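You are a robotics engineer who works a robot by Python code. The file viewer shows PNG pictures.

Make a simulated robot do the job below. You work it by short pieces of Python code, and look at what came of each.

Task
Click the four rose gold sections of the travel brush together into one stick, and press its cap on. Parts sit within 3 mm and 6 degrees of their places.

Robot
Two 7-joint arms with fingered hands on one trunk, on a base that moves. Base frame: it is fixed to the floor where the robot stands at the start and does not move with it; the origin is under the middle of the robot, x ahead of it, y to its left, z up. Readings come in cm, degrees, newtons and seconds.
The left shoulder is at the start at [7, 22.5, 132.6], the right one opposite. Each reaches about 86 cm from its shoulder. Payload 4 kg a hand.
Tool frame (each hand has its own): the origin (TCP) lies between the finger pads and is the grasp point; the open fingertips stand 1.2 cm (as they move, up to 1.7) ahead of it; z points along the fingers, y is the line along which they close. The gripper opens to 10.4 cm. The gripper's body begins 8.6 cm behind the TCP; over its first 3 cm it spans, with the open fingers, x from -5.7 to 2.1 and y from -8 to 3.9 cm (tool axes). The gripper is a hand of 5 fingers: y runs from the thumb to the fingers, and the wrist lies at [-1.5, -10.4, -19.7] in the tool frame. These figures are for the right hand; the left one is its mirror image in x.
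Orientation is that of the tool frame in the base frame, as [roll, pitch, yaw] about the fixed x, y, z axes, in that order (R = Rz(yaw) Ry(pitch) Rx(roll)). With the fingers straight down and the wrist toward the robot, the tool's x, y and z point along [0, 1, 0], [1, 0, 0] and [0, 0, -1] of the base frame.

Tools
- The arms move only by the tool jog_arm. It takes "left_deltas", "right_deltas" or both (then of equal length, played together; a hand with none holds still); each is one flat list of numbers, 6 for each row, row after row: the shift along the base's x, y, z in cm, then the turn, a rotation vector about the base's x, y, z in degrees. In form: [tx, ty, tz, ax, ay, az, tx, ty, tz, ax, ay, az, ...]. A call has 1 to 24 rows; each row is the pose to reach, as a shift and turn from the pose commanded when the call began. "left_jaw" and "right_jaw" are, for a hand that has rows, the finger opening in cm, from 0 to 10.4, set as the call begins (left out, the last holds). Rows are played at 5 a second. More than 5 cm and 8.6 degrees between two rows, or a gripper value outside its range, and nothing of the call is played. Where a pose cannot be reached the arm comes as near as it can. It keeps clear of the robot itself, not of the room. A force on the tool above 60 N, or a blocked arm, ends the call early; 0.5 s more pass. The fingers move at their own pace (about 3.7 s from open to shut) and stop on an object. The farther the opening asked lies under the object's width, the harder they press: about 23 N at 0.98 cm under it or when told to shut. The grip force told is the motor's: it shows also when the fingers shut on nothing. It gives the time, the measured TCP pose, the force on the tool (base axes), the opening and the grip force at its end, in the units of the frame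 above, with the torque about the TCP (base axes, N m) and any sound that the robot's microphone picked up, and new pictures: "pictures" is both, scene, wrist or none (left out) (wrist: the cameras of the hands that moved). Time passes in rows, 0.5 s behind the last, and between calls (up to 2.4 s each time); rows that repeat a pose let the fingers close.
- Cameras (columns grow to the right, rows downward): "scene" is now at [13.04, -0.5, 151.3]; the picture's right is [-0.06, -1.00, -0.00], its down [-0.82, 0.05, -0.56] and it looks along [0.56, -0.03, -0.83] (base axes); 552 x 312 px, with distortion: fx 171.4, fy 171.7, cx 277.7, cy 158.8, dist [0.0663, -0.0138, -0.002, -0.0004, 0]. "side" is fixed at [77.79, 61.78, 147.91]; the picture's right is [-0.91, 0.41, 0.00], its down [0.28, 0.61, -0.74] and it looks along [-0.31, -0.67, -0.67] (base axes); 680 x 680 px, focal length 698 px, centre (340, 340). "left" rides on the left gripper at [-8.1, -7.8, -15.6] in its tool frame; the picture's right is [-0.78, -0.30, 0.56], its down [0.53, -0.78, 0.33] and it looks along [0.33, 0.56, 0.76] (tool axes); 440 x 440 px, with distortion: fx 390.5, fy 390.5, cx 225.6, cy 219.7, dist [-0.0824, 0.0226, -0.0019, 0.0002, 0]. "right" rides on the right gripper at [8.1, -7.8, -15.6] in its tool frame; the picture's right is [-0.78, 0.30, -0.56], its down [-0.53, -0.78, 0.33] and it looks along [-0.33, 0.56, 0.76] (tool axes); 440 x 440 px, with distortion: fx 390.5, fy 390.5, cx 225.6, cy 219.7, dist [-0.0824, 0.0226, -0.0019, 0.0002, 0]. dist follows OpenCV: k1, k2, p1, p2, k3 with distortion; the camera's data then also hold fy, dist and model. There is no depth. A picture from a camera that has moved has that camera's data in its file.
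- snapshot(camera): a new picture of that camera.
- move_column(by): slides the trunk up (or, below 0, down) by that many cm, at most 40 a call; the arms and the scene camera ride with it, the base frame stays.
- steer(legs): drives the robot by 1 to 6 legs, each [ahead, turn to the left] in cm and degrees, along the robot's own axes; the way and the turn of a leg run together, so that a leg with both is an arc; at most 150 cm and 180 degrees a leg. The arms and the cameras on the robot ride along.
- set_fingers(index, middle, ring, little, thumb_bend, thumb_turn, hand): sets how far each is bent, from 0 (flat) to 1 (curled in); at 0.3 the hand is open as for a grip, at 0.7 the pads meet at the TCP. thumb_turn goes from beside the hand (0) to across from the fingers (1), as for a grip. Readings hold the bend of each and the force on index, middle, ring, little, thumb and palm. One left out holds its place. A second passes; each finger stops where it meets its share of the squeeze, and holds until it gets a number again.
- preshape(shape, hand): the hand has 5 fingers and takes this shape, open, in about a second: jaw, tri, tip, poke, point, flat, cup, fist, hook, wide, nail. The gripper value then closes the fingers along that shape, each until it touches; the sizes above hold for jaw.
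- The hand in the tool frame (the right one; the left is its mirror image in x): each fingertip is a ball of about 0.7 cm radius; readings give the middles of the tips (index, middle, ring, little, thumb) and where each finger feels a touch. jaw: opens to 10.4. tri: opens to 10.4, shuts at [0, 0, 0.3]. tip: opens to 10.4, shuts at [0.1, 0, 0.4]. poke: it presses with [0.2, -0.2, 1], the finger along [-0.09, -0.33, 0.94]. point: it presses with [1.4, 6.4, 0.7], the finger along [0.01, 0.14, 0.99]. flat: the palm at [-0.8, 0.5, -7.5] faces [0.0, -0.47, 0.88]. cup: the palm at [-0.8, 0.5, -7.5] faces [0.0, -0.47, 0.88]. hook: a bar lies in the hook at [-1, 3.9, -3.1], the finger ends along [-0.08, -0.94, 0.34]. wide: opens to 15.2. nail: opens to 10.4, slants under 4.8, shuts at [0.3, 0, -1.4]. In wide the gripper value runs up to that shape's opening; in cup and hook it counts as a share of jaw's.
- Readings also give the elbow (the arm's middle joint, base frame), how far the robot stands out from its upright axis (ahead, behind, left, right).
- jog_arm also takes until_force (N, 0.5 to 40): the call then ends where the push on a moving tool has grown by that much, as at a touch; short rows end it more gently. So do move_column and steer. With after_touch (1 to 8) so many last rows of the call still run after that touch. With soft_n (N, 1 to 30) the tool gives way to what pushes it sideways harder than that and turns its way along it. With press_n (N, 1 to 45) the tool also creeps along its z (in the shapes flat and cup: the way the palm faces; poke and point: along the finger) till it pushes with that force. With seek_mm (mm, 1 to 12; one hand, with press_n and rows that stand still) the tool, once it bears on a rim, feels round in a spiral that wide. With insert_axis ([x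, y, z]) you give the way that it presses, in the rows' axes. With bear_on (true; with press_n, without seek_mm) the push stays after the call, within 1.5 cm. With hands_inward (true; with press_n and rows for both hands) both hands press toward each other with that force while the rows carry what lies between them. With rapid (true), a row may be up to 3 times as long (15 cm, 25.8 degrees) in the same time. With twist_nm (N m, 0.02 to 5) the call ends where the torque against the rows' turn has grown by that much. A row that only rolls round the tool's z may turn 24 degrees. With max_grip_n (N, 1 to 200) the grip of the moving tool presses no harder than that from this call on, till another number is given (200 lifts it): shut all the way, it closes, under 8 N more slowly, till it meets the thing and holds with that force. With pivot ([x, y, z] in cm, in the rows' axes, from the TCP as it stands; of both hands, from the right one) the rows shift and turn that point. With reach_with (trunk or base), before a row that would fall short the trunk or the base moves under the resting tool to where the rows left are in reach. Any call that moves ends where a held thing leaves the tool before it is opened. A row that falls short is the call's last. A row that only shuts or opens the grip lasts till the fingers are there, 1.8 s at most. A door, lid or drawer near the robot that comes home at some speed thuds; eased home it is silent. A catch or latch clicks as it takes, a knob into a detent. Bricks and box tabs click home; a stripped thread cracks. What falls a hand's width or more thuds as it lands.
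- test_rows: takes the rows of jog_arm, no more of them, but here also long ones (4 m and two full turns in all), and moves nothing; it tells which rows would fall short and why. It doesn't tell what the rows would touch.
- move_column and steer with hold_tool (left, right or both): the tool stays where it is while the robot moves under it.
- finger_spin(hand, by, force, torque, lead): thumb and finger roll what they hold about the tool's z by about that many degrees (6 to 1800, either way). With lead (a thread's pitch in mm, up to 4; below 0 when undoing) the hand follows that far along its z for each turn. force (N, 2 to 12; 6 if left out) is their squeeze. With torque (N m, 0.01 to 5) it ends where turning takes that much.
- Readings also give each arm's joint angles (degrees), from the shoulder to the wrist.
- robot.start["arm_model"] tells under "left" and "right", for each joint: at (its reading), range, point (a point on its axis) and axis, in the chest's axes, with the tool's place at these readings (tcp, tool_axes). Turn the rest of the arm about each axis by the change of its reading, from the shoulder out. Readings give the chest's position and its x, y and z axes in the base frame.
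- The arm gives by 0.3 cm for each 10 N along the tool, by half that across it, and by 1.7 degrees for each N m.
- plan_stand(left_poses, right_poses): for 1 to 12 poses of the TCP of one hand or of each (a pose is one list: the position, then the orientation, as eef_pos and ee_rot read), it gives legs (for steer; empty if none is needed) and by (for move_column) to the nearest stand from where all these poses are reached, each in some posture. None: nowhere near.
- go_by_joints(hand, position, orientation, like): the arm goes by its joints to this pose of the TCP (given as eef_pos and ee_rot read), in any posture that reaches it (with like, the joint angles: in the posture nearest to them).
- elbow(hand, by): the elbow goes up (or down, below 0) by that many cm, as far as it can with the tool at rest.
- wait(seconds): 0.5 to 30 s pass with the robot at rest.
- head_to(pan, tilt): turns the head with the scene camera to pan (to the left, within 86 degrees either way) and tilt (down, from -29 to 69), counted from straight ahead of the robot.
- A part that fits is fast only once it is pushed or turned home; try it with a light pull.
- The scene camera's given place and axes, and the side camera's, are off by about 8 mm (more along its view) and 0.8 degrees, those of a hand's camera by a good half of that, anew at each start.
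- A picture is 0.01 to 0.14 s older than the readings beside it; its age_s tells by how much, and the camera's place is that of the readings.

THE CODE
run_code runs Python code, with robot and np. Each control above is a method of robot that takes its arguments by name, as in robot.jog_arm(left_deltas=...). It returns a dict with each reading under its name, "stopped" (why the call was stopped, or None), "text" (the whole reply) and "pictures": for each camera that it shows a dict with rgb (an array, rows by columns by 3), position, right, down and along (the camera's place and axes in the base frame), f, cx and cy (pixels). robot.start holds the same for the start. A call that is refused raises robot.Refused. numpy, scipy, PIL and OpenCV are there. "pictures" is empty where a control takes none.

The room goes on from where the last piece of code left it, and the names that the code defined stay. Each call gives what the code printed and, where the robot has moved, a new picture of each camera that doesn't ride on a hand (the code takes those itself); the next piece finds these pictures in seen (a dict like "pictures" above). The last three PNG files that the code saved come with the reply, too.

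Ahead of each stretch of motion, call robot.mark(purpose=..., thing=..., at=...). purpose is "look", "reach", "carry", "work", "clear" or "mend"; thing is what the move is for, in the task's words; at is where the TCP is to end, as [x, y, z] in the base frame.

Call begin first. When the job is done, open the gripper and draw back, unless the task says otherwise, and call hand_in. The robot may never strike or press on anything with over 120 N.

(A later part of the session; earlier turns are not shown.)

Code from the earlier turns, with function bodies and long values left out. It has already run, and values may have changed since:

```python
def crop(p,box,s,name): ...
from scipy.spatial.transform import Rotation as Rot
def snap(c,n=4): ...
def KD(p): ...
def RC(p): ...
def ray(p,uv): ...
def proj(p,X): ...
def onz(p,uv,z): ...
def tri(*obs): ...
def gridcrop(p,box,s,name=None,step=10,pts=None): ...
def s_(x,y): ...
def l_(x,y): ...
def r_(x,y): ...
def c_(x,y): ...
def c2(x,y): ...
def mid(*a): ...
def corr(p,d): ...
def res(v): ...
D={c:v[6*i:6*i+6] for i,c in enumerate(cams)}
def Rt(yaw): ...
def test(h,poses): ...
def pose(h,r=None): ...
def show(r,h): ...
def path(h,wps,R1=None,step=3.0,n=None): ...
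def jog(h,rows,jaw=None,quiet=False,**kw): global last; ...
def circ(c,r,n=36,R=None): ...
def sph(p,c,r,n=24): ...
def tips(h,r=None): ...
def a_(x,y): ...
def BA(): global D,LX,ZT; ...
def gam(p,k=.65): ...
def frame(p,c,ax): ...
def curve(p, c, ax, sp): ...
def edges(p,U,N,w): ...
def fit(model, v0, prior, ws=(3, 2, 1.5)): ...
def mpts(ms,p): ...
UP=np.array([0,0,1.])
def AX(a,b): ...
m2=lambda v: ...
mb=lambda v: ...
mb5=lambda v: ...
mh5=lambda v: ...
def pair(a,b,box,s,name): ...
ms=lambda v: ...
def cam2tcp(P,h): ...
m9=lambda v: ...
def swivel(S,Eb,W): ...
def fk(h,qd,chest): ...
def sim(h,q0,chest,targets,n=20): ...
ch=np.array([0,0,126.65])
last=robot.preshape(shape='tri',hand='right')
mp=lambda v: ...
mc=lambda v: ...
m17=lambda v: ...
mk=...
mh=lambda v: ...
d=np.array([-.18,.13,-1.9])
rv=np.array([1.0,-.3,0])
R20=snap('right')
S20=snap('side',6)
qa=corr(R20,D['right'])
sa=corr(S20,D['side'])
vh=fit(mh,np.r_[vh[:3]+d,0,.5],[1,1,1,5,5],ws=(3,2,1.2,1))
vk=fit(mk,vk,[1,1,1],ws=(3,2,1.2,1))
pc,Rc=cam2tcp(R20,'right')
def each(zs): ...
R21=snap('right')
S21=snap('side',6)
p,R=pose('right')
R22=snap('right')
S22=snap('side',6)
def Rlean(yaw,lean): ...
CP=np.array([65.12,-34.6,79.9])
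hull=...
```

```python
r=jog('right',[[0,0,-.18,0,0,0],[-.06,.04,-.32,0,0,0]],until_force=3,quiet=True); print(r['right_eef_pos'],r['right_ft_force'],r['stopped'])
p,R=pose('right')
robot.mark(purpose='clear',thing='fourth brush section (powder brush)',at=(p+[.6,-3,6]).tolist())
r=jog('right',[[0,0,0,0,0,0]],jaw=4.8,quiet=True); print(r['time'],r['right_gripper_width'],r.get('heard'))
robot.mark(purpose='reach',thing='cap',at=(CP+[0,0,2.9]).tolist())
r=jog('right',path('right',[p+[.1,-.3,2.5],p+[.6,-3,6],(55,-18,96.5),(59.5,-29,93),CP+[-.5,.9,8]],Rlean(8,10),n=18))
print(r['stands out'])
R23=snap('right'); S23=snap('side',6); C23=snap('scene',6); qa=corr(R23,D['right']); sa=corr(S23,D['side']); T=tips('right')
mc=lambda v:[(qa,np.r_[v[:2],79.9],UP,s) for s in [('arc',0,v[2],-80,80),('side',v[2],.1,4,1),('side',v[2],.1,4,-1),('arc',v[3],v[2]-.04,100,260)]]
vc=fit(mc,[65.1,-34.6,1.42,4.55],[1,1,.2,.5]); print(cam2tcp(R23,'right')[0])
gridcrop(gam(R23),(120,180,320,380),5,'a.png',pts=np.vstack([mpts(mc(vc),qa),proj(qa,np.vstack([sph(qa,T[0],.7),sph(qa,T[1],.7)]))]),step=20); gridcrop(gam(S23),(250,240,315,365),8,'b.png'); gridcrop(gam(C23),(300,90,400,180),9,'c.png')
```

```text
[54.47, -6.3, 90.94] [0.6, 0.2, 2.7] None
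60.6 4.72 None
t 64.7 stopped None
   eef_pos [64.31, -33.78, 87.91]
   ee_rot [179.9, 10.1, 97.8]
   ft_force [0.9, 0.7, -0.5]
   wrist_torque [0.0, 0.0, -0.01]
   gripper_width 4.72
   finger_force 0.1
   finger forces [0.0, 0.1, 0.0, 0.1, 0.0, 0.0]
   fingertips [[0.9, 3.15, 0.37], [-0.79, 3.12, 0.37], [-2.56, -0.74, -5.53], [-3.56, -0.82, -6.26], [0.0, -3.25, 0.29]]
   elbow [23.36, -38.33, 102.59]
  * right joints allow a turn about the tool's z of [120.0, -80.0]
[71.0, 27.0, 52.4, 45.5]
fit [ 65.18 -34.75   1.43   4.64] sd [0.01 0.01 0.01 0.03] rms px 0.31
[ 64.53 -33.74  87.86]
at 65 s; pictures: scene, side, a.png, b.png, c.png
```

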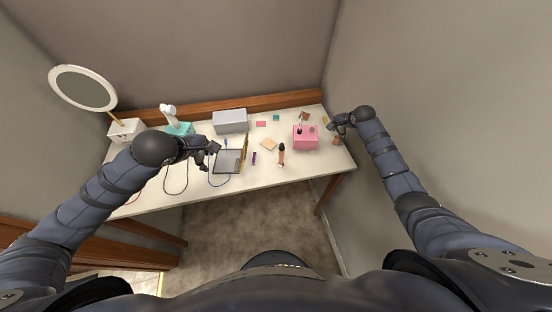

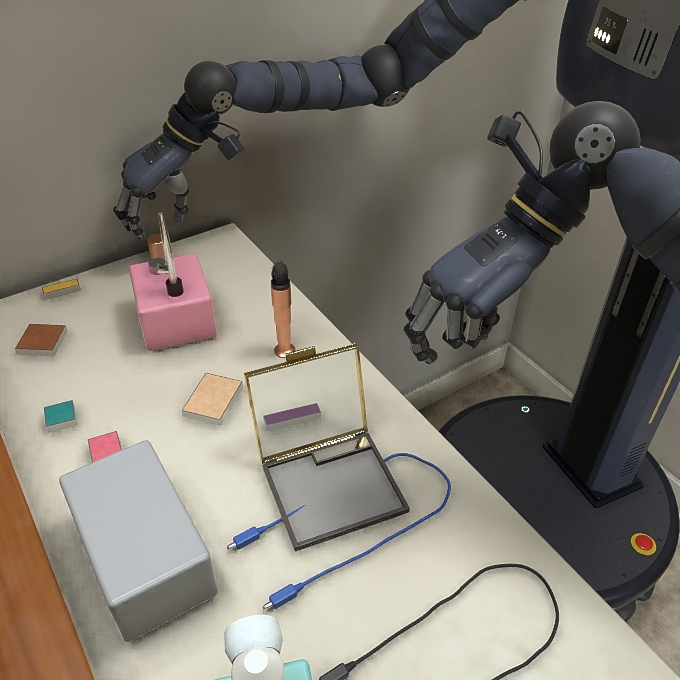

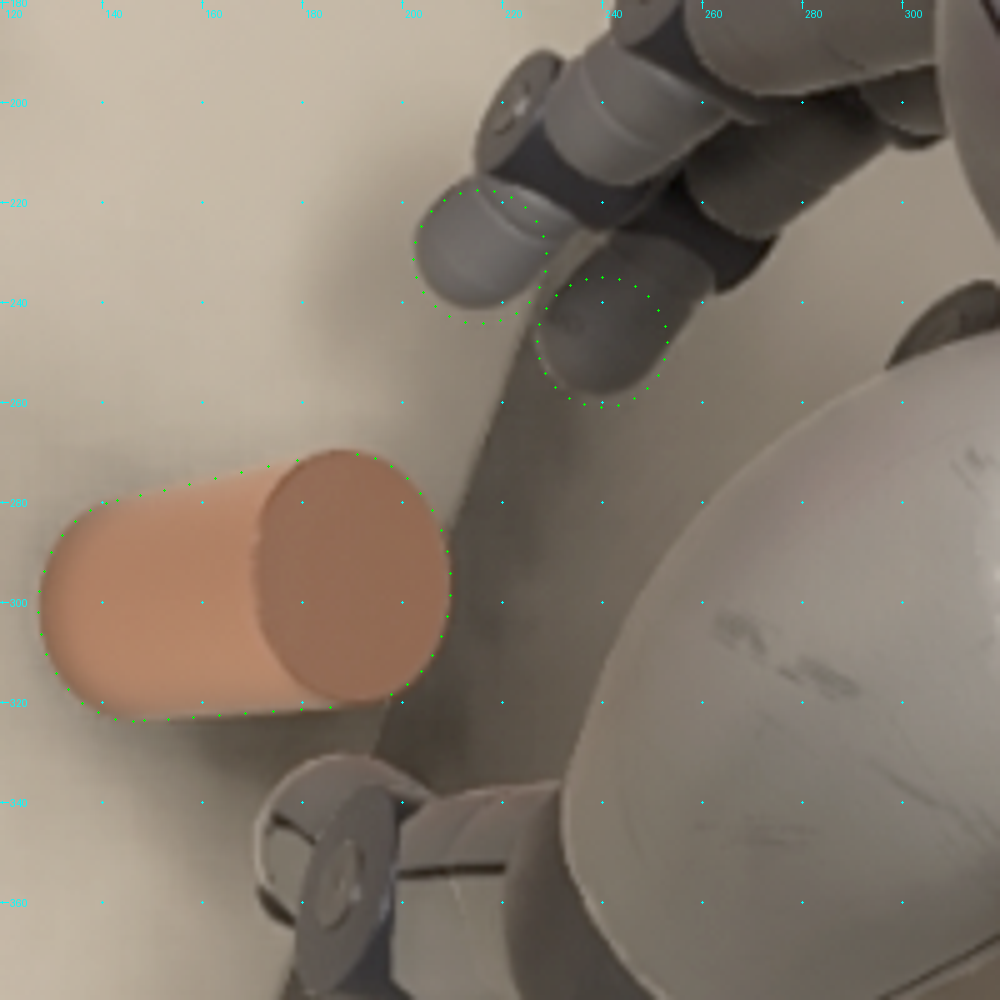

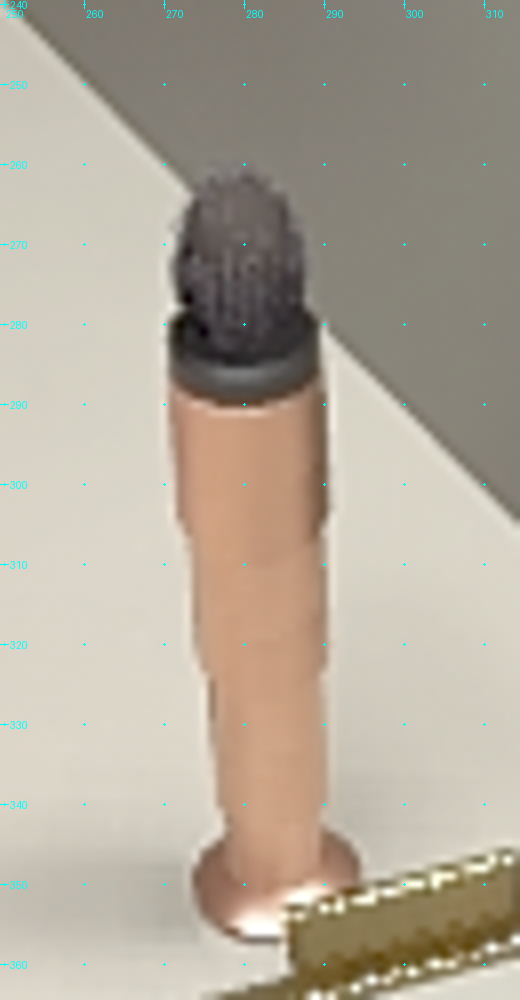

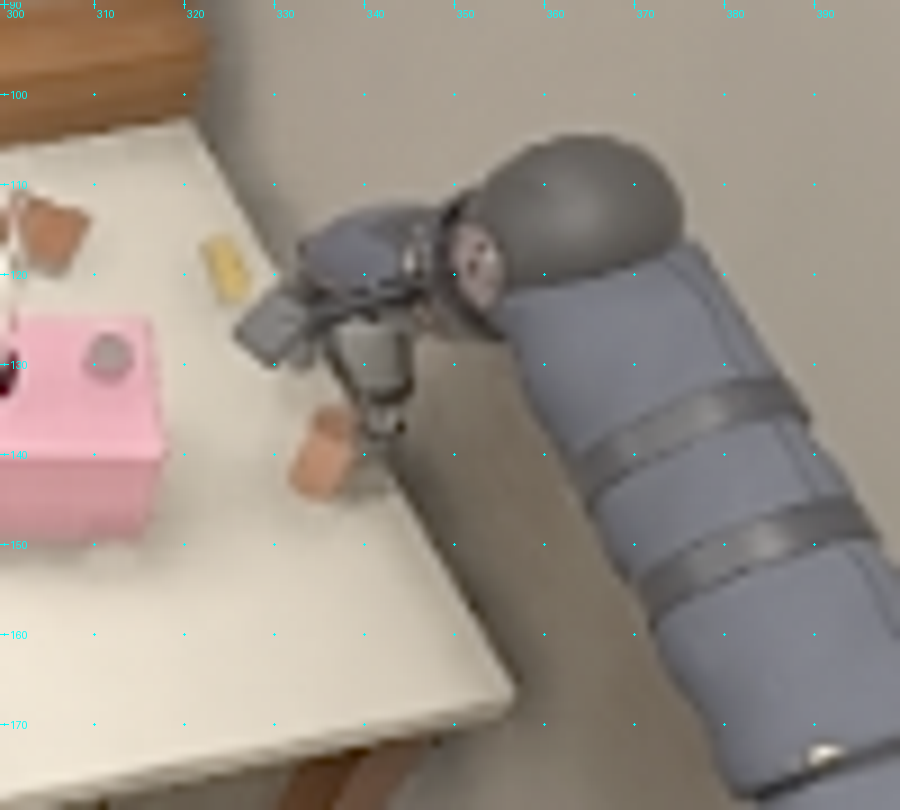

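```python
p,R=pose('right')
r=jog('right',path('right',[p+[.5,-.55,-1.8],p+[.65,-.85,-3.6],p+[.65,-.97,-5.2]],n=6),jaw=4.3,until_force=3)
R24=snap('right'); qa=corr(R24,D['right']); T=tips('right')
mc=lambda v:[(qa,np.r_[v[:2],79.9],UP,s) for s in [('arc',0,v[2],-80,80),('side',v[2],.1,4,1),('side',v[2],.1,4,-1),('arc',v[3],v[2]-.04,200,260),('arc',v[3],v[2]-.04,-60,60)]]
vc=fit(mc,[65.15,-34.7,1.42,4.6],[1,1,.2,.5],ws=(4,3,2,1.5)); pc,Rc=cam2tcp(R24,'right'); print('cap axis in tool',Rc.inv().apply(np.r_[vc[:2],pc[2]-.35]-pc))
gridcrop(gam(R24),(120,180,320,380),5,'a.png',pts=np.vstack([mpts(mc(vc),qa),proj(qa,np.vstack([sph(qa,T[0],.7),sph(qa,T[1],.7)]))]),step=20)
```

```text
t 67.3 stopped None
   eef_pos [65.18, -34.77, 82.74]
   ee_rot [179.9, 10.1, 97.8]
   ft_force [-0.3, -0.6, -0.1]
   wrist_torque [-0.02, 0.0, 0.01]
   gripper_width 4.33
   finger_force 0.0
   finger forces [0.0, 0.0, 0.1, 0.1, 0.1, 0.1]
   fingertips [[0.9, 3.03, 0.49], [-0.82, 2.97, 0.47], [-2.56, -0.74, -5.53], [-3.6, -0.76, -6.1], [0.03, -2.89, 0.26]]
   elbow [23.81, -37.14, 102.26]
  * right joints allow a turn about the tool's z of [110.0, -60.0]
fit [ 65.12 -34.63   1.44   4.54] sd [0.01 0.01 0.01 0.02] rms px 0.43
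cap axis in tool [ 0.11 -0.09  0.34]
at 67 s; pictures: scene, side, a.png
```

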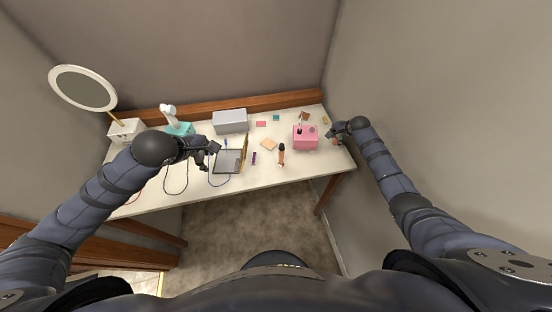

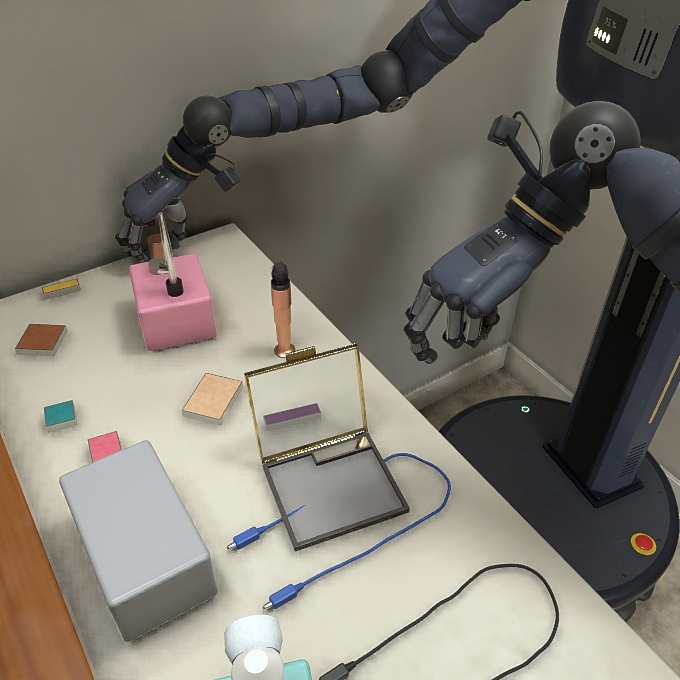

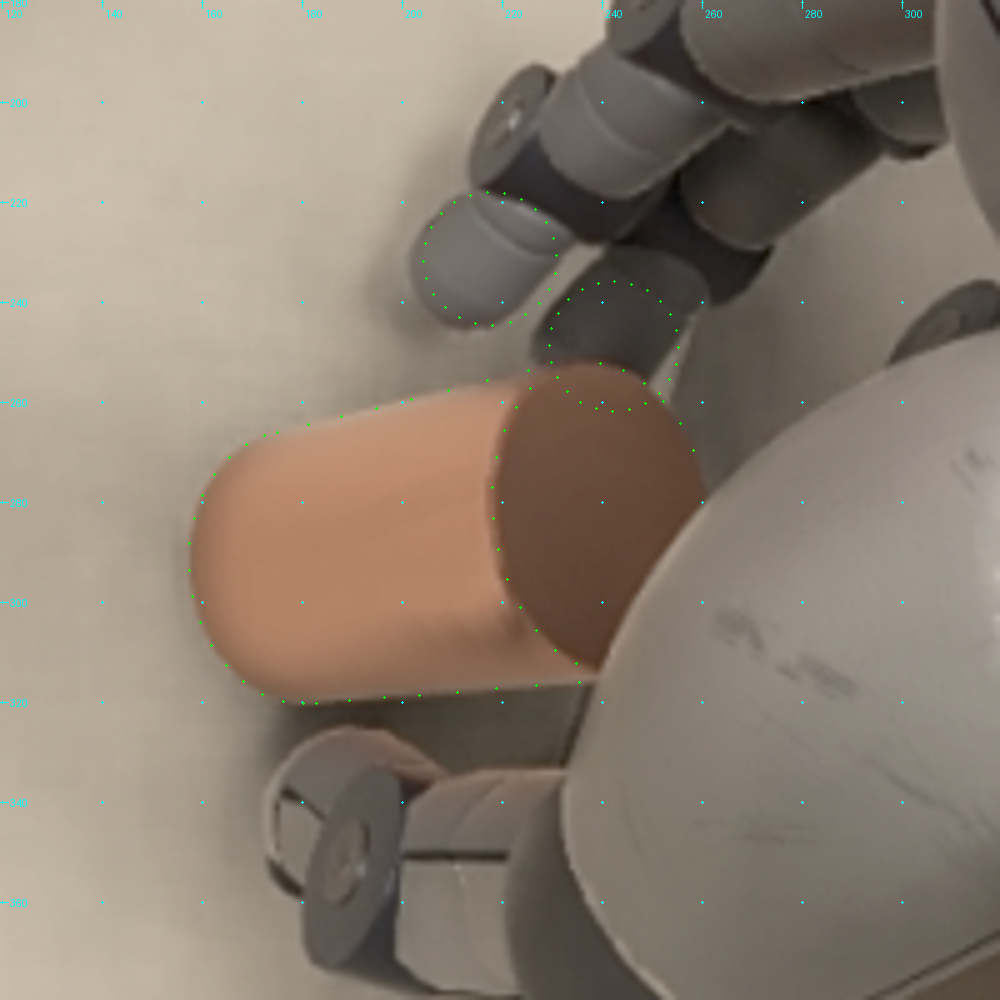

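```python
r=jog('right',[[-.08,.03,0,0,0,0]]*5,jaw=0,max_grip_n=13)
ff=r['right_finger forces']
if min(ff[0],ff[1],ff[4])>1:
    p,R=pose('right'); H=np.array([54.45,-6.5,99.1]); RH=Rlean(15,10)
    robot.mark(purpose='carry',thing='cap',at=(H-[0,0,4.6]).tolist())
    r=jog('right',path('right',[p+[-.3,.5,2.5],(58.5,-30.5,92),(54.5,-20,99),H+[0,-3,1.0],H],RH,n=19))
    R25=snap('right'); S25=snap('side',6); qa=corr(R25,D['right']); sa=corr(S25,D['side'])
    pc,Rc=cam2tcp(R25,'right'); print(pc)
    mh=lambda v:[(qa,v[:3],AX(*v[3:5]),s) for s in [('arc',0,1.43,-80,50),('side',1.43,.1,1.5,-1),('arc',4.54,1.4,-70,50),('arc',4.54,1.4,200,260)]]+[(sa,v[:3],AX(*v[3:5]),s) for s in [('arc',0,1.42,-80,90),('side',1.42,.1,1.4,1),('arc',4.54,1.4,-15,60)]]
    vh=fit(mh,np.r_[pc+[0,0,-2.8],0,0],[1,1,1,5,5],ws=(5,4,3,2,1.2))
    mk=lambda v:[(qa,v[:3],UP,s) for s in [('arc',0,1.28,-60,60),('side',1.28,-2.9,-.4,1),('side',1.28,-2.9,-.4,-1)]]+[(sa,v[:3],UP,s) for s in [('arc',0,1.25,-60,60),('side',1.28,-2.9,-.2,1),('side',1.28,-2.9,-.2,-1)]]
    vk=fit(mk,[54.4,-6.5,91.7],[1,1,1],ws=(4,3,2,1.2))
    gridcrop(gam(R25),(70,220,280,360),5.5,'a.png',pts=mpts(mh(vh)+mk(vk),qa)); gridcrop(gam(S25),(245,215,315,325),9,'b.png',pts=mpts(mh(vh)+mk(vk),sa))
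```

```text
t 69.8 stopped None
   eef_pos [65.02, -34.77, 82.67]
   ee_rot [179.9, 10.1, 97.8]
   ft_force [0.1, -0.1, 0.0]
   wrist_torque [0.0, 0.0, -0.01]
   gripper_width 2.07
   finger_force 12.2
   finger forces [5.7, 4.6, 0.0, 0.1, 10.3, 0.1]
   fingertips [[0.86, 1.5, 0.4], [-0.94, 1.53, 0.41], [-2.53, -0.62, -6.49], [-3.69, -0.49, -7.01], [0.01, -2.08, 0.32]]
   elbow [23.5, -37.46, 102.08]
  * left_mean force [0.29, -0.25, -0.12]
  * right_mean force [0.16, 0.01, -0.35]
  * right_touch [[0.65, 1.05, 0.37], [-0.64, 1.11, 0.31], None, None, [-0.04, -1.61, 0.28]]
  * right joints allow a turn about the tool's z of [110.0, -70.0]
t 74.3 stopped None
   eef_pos [54.39, -6.37, 99.26]
   ee_rot [-179.9, 9.6, 105.2]
   ft_force [0.2, -0.6, -0.2]
   wrist_torque [0.02, -0.01, 0.07]
   gripper_width 2.12
   finger_force 13.0
   finger forces [6.6, 6.2, 0.0, 0.1, 11.7, 0.0]
   fingertips [[0.75, 1.54, 0.42], [-0.97, 1.64, 0.44], [-2.53, -0.41, -6.67], [-3.65, -0.51, -7.1], [-0.02, -2.0, 0.24]]
   elbow [28.55, -28.24, 102.12]
  * right_touch [[0.74, 1.09, 0.44], [-0.6, 1.18, 0.3], None, None, [-0.11, -1.53, 0.31]]
  * right joints allow a turn about the tool's z of [50.0, -210.0]
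[54.54 -6.44 99.22]
fit [54.42 -6.51 96.54  0.38  0.88] sd [0.01 0.01 0.02 0.24 0.16] rms px 0.48
fit [54.46 -6.54 91.77] sd [0.01 0.01 0.03] rms px 0.48
at 74 s; pictures: scene, side, a.png, b.png
```

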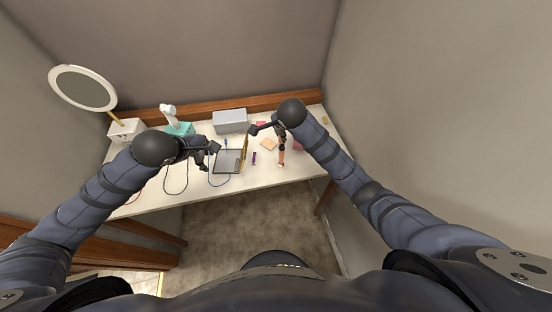

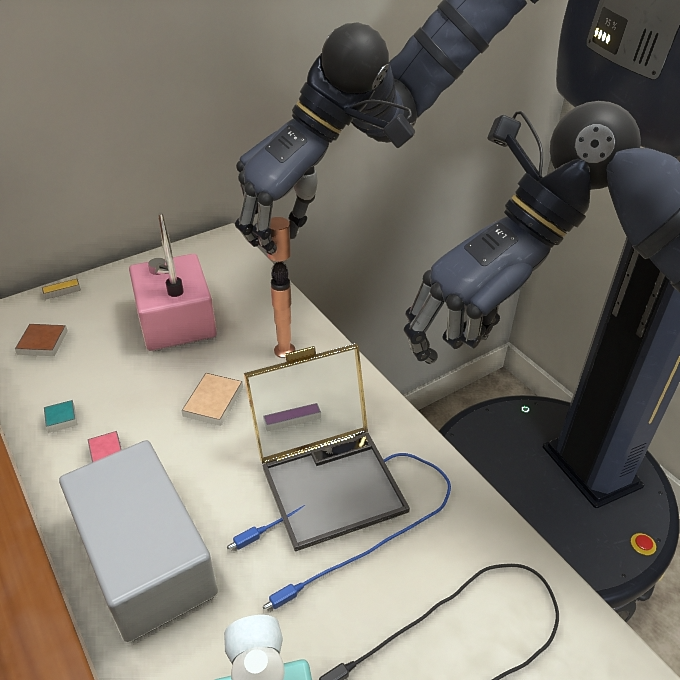

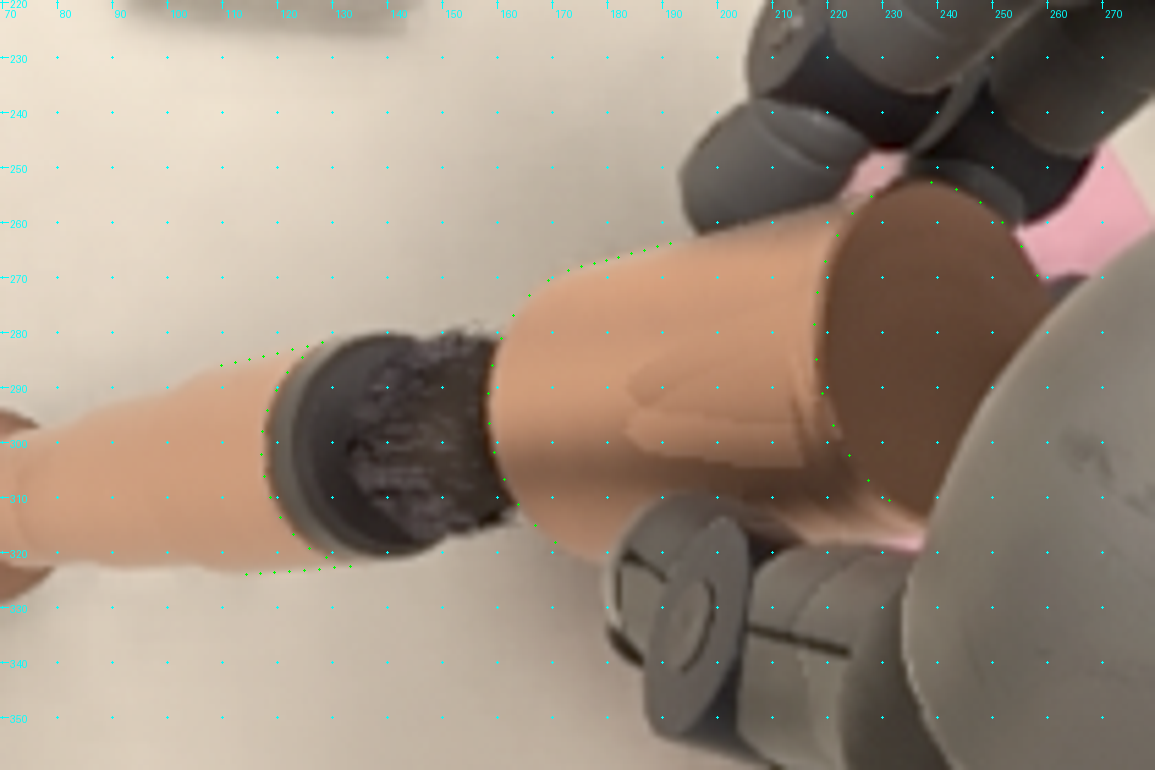

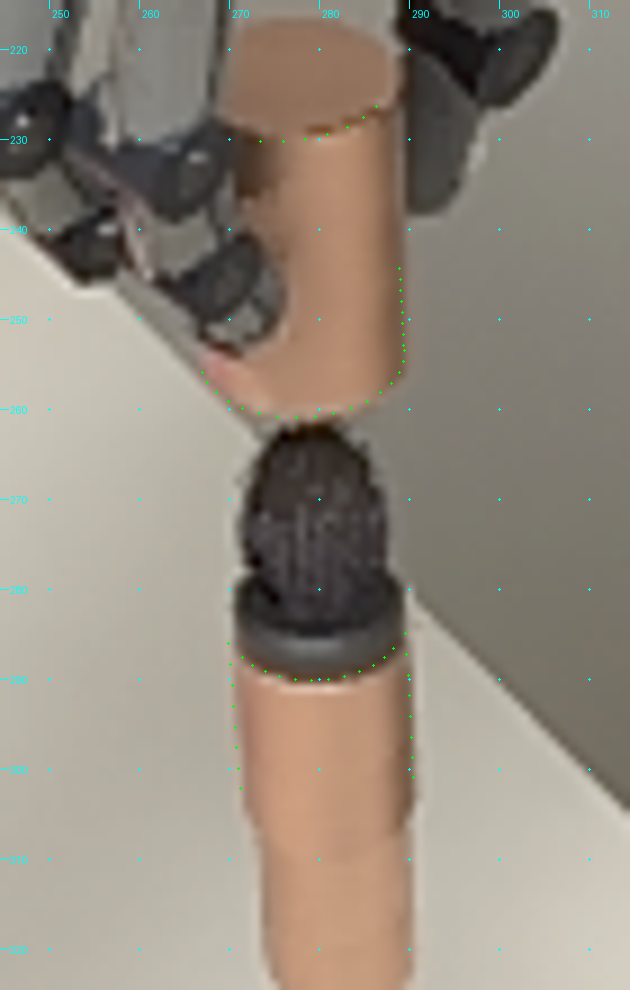

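```python
d=np.array([.06,-.02,-3.6]); rv=np.array([.5,-.2,0])
r=jog('right',[np.r_[d[:2]*a,d[2]*b,rv*a] for a,b in [(.8,.15),(1,.38),(1,.62),(1,.85),(1,1)]],pivot=[0,0,-2.7],until_force=3)
R26=snap('right'); S26=snap('side',6); qa=corr(R26,D['right']); sa=corr(S26,D['side'])
vh=fit(mh,np.r_[vh[:3]+d,0,.4],[1,1,1,5,5],ws=(4,3,2,1.2,1))
vk=fit(mk,vk,[1,1,1],ws=(4,3,2,1.2,1)); pc,Rc=cam2tcp(R26,'right'); print(pc)
each((vh[2],vk[2]))
gridcrop(gam(R26),(100,235,270,345),6.5,'a.png',pts=mpts(mh(vh)+mk(vk),qa)); gridcrop(gam(S26),(250,230,310,320),11,'b.png',pts=mpts(mh(vh)+mk(vk),sa))
```

```text
t 76.2 stopped None
   eef_pos [54.54, -6.48, 95.53]
   ee_rot [-179.9, 9.6, 105.2]
   ft_force [0.1, 0.0, 0.2]
   wrist_torque [-0.02, -0.01, 0.02]
   gripper_width 2.09
   finger_force 13.7
   finger forces [6.3, 6.4, 0.0, 0.0, 11.9, 0.0]
   fingertips [[0.75, 1.54, 0.42], [-0.97, 1.64, 0.44], [-2.53, -0.41, -6.67], [-3.65, -0.51, -7.1], [-0.09, -1.95, 0.31]]
   elbow [26.67, -28.51, 100.73]
  * right_touch [[0.69, 1.08, 0.41], [-0.57, 1.28, 0.43], None, None, [-0.11, -1.5, 0.29]]
  * right joints allow a turn about the tool's z of [60.0, -210.0]
fit [54.45 -6.48 92.92  0.65  1.23] sd [0.01 0.01 0.02 0.24 0.18] rms px 0.47
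fit [54.44 -6.54 91.73] sd [0.01 0.01 0.02] rms px 0.44
[54.6  -6.37 95.57]
held fit [54.46 -6.49 92.92  0.61  1.29] sd [0.01 0.01 0.   0.23 0.18] rms px 0.4
held fit [54.48 -6.31 92.92 -0.67 -0.49] sd [0.03 0.04 0.   1.13 0.72] rms px 0.34
stack fit [54.45 -6.55 91.73] sd [0.01 0.01 0.  ] rms px 0.47
stack fit [54.44 -6.45 91.73] sd [0.02 0.03 0.  ] rms px 0.14
at 76 s; pictures: scene, side, a.png, b.png
```

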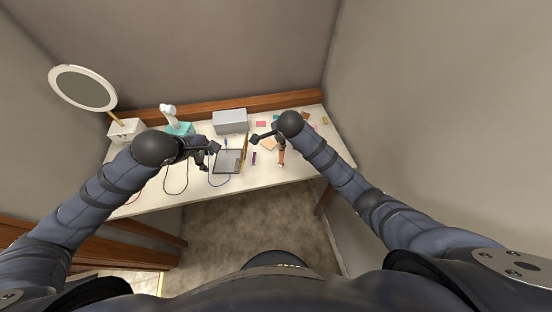

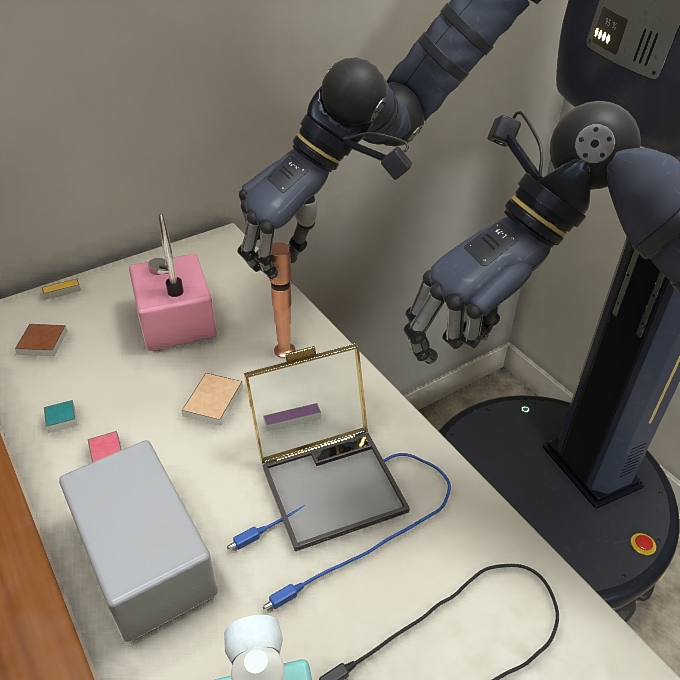

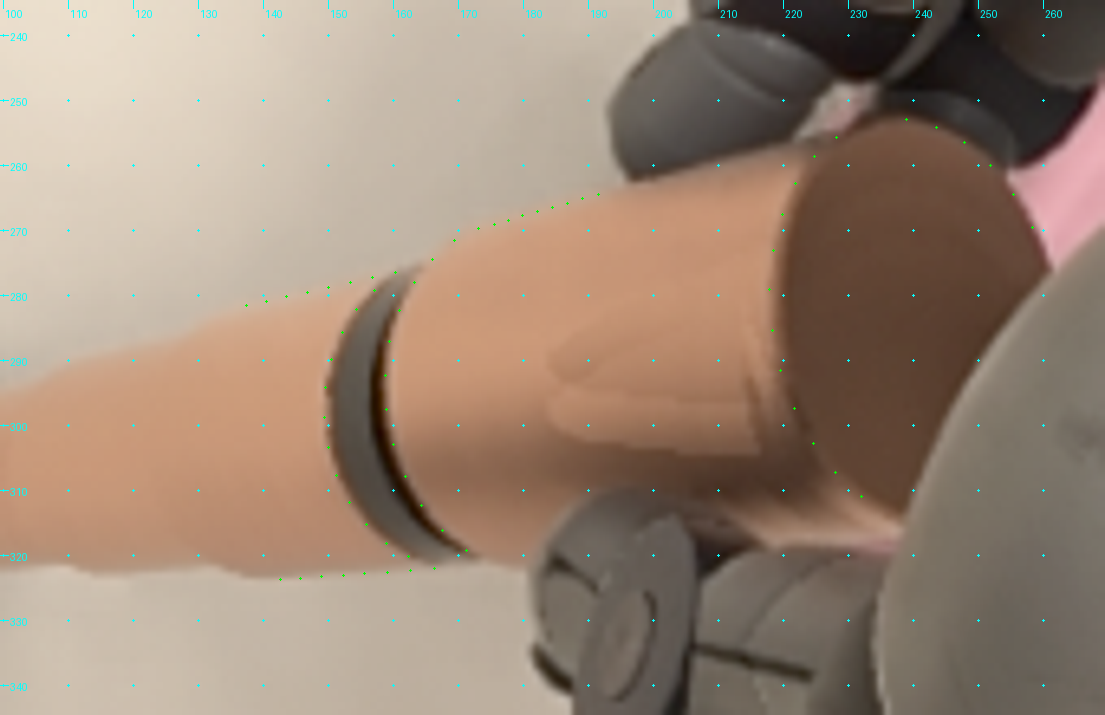

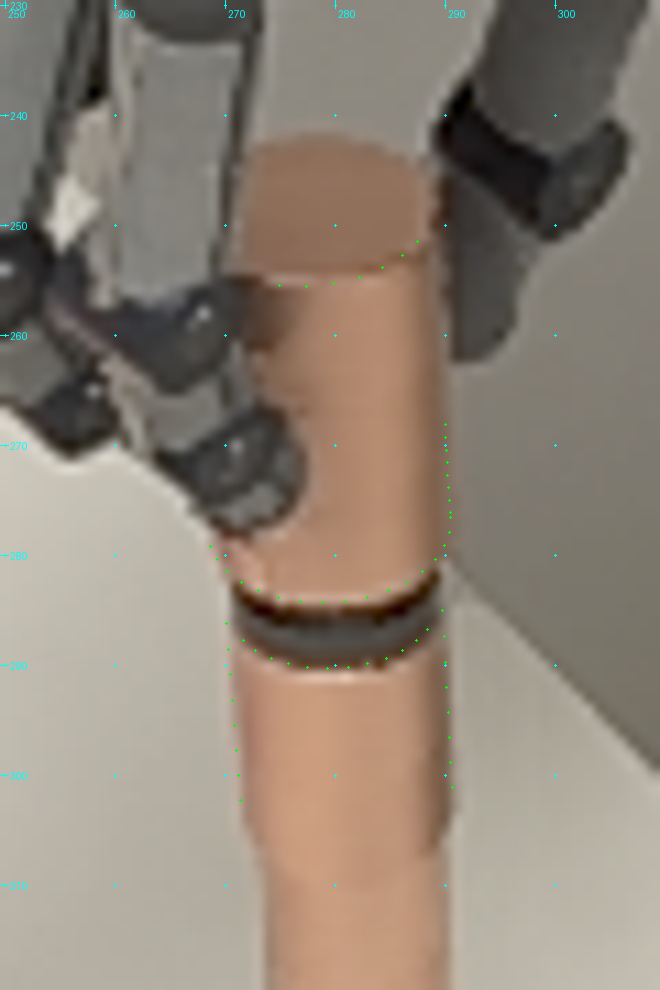

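```python
p,R=pose('right')
robot.mark(purpose='work',thing='press the cap on',at=(p+[0,-.07,-1.25]).tolist())
r=jog('right',[[-.01,-.07,-z,0,0,0] for z in (.25,.5,.7,.85,1.0,1.15,1.3,1.45,1.6)],until_force=11)
R27=snap('right'); S27=snap('side',6)
gridcrop(gam(R27),(70,235,270,345),5.5,'a.png'); gridcrop(gam(S27),(250,235,315,365),8,'b.png')
```

```text
t 78.5 stopped None
   eef_pos [54.64, -6.33, 94.49]
   ee_rot [179.5, 9.7, 105.1]
   ft_force [-1.0, 0.0, 7.7]
   wrist_torque [0.01, 0.0, 0.01]
   gripper_width 2.08
   finger_force 13.0
   finger forces [6.7, 7.1, 0.0, 0.0, 13.1, 0.0]
   fingertips [[0.75, 1.54, 0.42], [-0.97, 1.64, 0.44], [-2.53, -0.41, -6.67], [-3.65, -0.51, -7.1], [-0.09, -1.95, 0.31]]
   elbow [26.24, -28.54, 100.25]
  * right_touch [[0.63, 1.08, 0.35], [-0.67, 1.12, 0.3], None, None, [-0.22, -1.52, 0.25]]
  * right joints allow a turn about the tool's z of [60.0, -200.0]
at 79 s; pictures: scene, side, a.png, b.png
```

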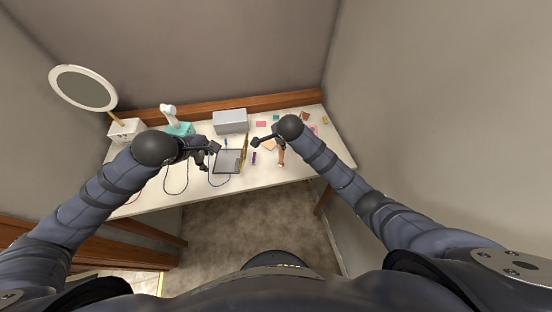

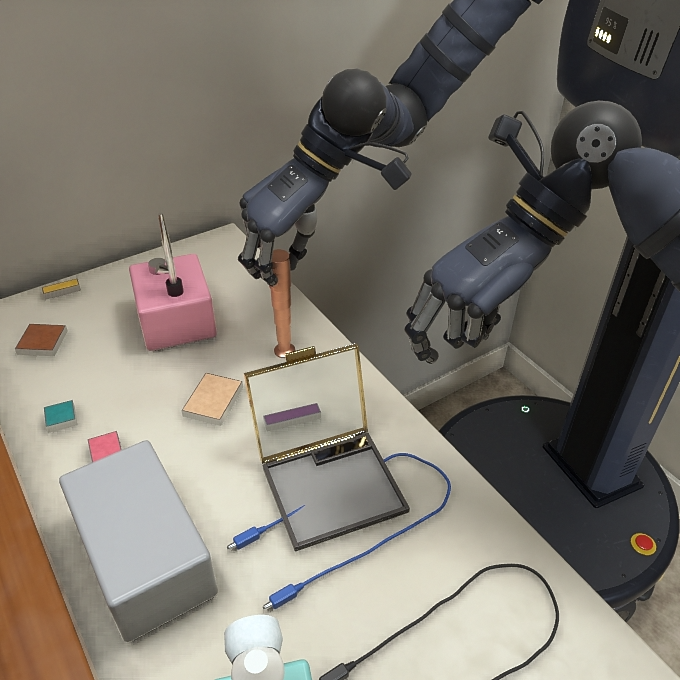

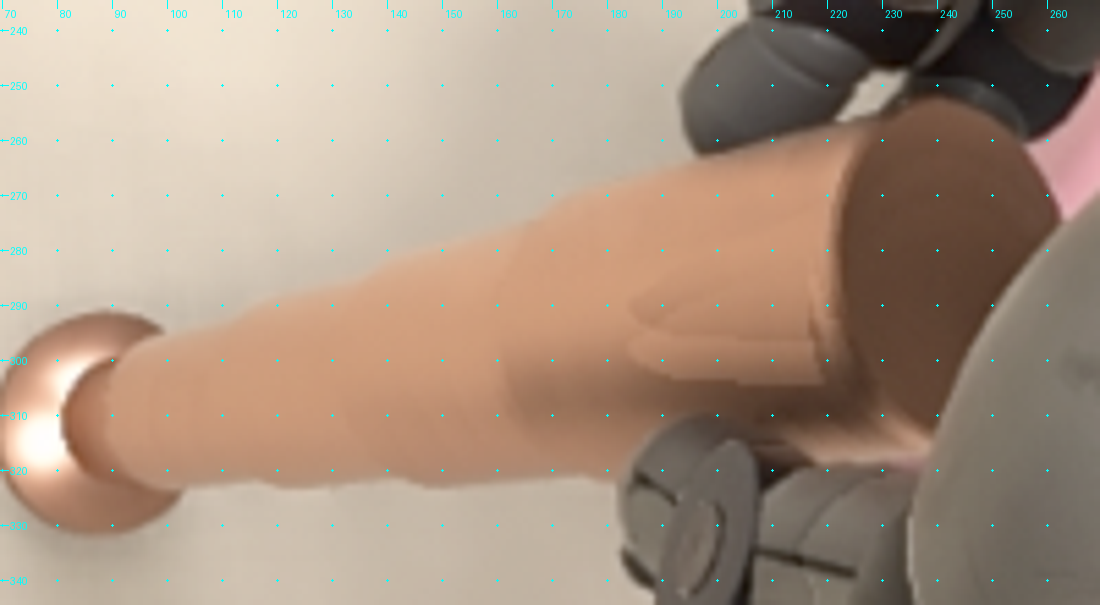

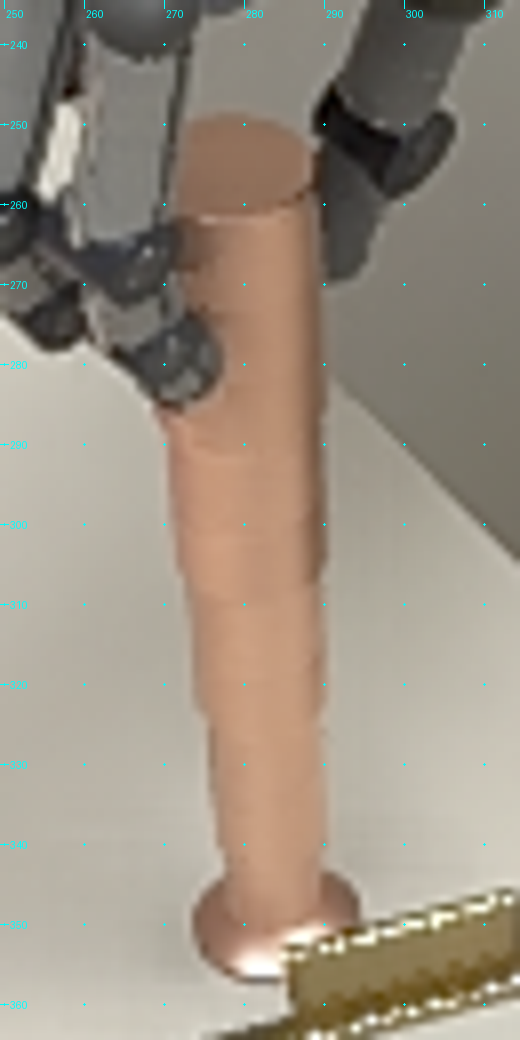

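```python
r=jog('right',[[-.04,-.04,-z,0,0,0] for z in (.1,.2,.3,.38)],until_force=7,max_grip_n=18)
R28=snap('right'); S28=snap('side',6)
pair(R27,R28,(60,235,270,345),3.6,'a.png'); pair(S27,S28,(255,235,310,365),8,'b.png')
```

```text
t 79.8 stopped None
   eef_pos [54.62, -6.39, 94.26]
   ee_rot [179.3, 9.6, 105.0]
   ft_force [0.2, -0.4, 12.2]
   wrist_torque [0.03, 0.04, 0.0]
   gripper_width 2.0
   finger_force 17.7
   finger forces [9.9, 9.7, 0.0, 0.0, 17.9, 0.0]
   fingertips [[0.75, 1.54, 0.42], [-0.95, 1.51, 0.37], [-2.53, -0.41, -6.67], [-3.65, -0.51, -7.1], [-0.09, -1.95, 0.31]]
   elbow [26.07, -28.98, 99.85]
  * right_touch [[0.64, 1.06, 0.39], [-0.67, 1.13, 0.26], None, None, [-0.24, -1.52, 0.3]]
  * right joints allow a turn about the tool's z of [60.0, -200.0]
  * heard snap
at 80 s; pictures: scene, side, a.png, b.png
```

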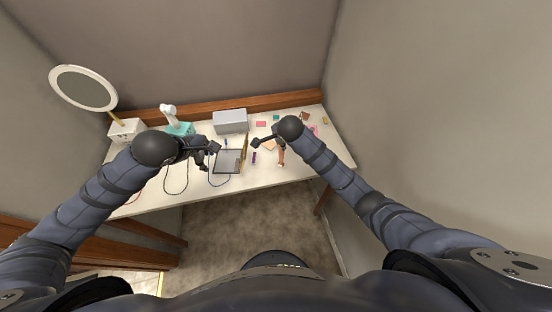

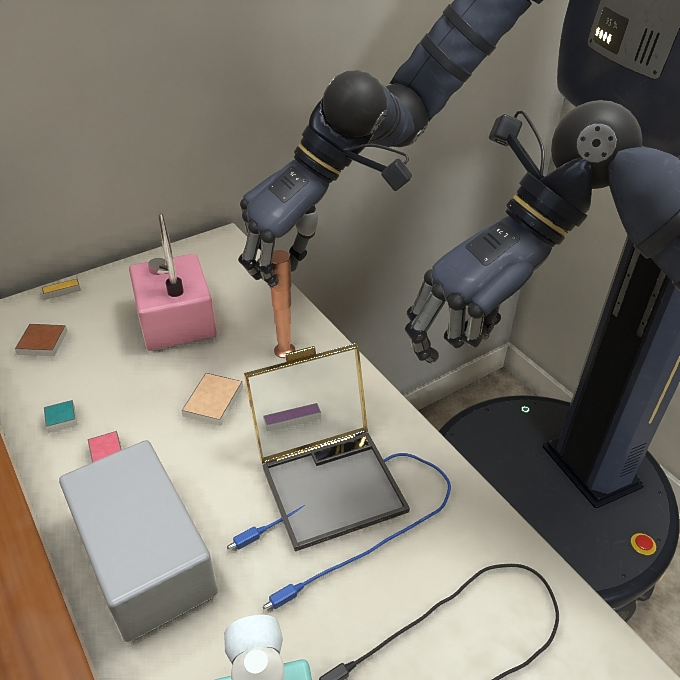

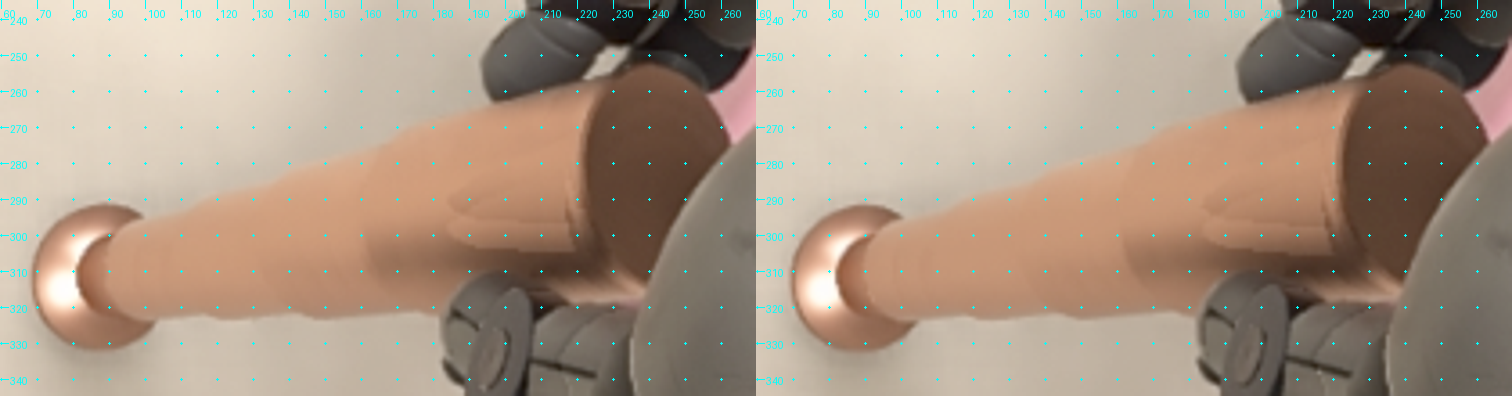

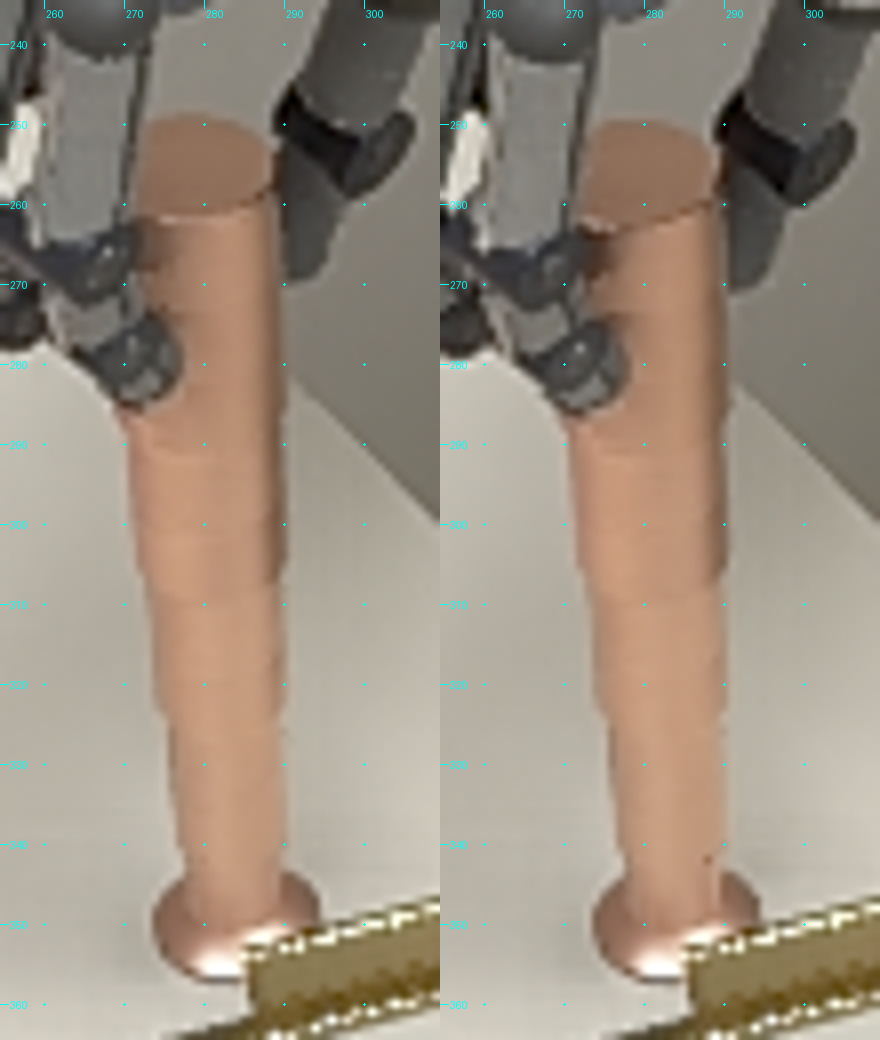

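```python
p,R=pose('right')
robot.mark(purpose='work',thing='light pull on the cap',at=(p+[0,0,.6]).tolist())
r=jog('right',[[0.02,.03,.45,0,0,0],[0.04,.06,.85,0,0,0],[0.04,.06,1.22,0,0,0]])
R29=snap('right'); S29=snap('side',6)
pair(R28,R29,(60,235,270,345),3.6,'a.png'); pair(S28,S29,(255,235,310,365),8,'b.png')
qa=corr(R29,D['right']); sa=corr(S29,D['side'])
vh=fit(mh,[54.45,-6.5,92.1,0,0],[1,1,1,5,5],ws=(4,3,2,1.2,1))
mf=lambda v:[(qa,v[:3],UP,('arc',0.05,1.5,-100,100))]+[(sa,v[:3],UP,s) for s in [('arc',0.05,1.5,-100,10),('arc',.05,1.5,80,110)]]
vf=fit(mf,[54.4,-6.5,vh[2]-11.7],[1,1,.05],ws=(5,4,3,2,1.2))
```

```text
t 80.8 stopped None
   eef_pos [54.63, -6.46, 94.88]
   ee_rot [179.9, 9.5, 105.1]
   ft_force [0.5, 0.1, -0.7]
   wrist_torque [0.02, 0.04, 0.04]
   gripper_width 1.86
   finger_force 17.7
   finger forces [10.4, 8.8, 0.0, 0.0, 16.8, 0.1]
   fingertips [[0.76, 1.6, 0.28], [-0.83, 1.56, 0.35], [-2.53, -0.41, -6.67], [-3.65, -0.51, -7.1], [0.16, -1.97, 0.14]]
   elbow [26.05, -28.73, 100.33]
  * right_touch [[0.65, 1.2, 0.35], [-0.63, 1.21, 0.33], None, None, [-0.05, -1.55, 0.31]]
  * right joints allow a turn about the tool's z of [60.0, -210.0]
fit [54.55 -6.42 92.1   0.68  2.2 ] sd [0.01 0.01 0.02 0.21 0.17] rms px 0.51
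fit [54.42 -6.76 80.63] sd [0.02 0.02 0.04] rms px 0.64
at 81 s; pictures: scene, side, a.png, b.png
```

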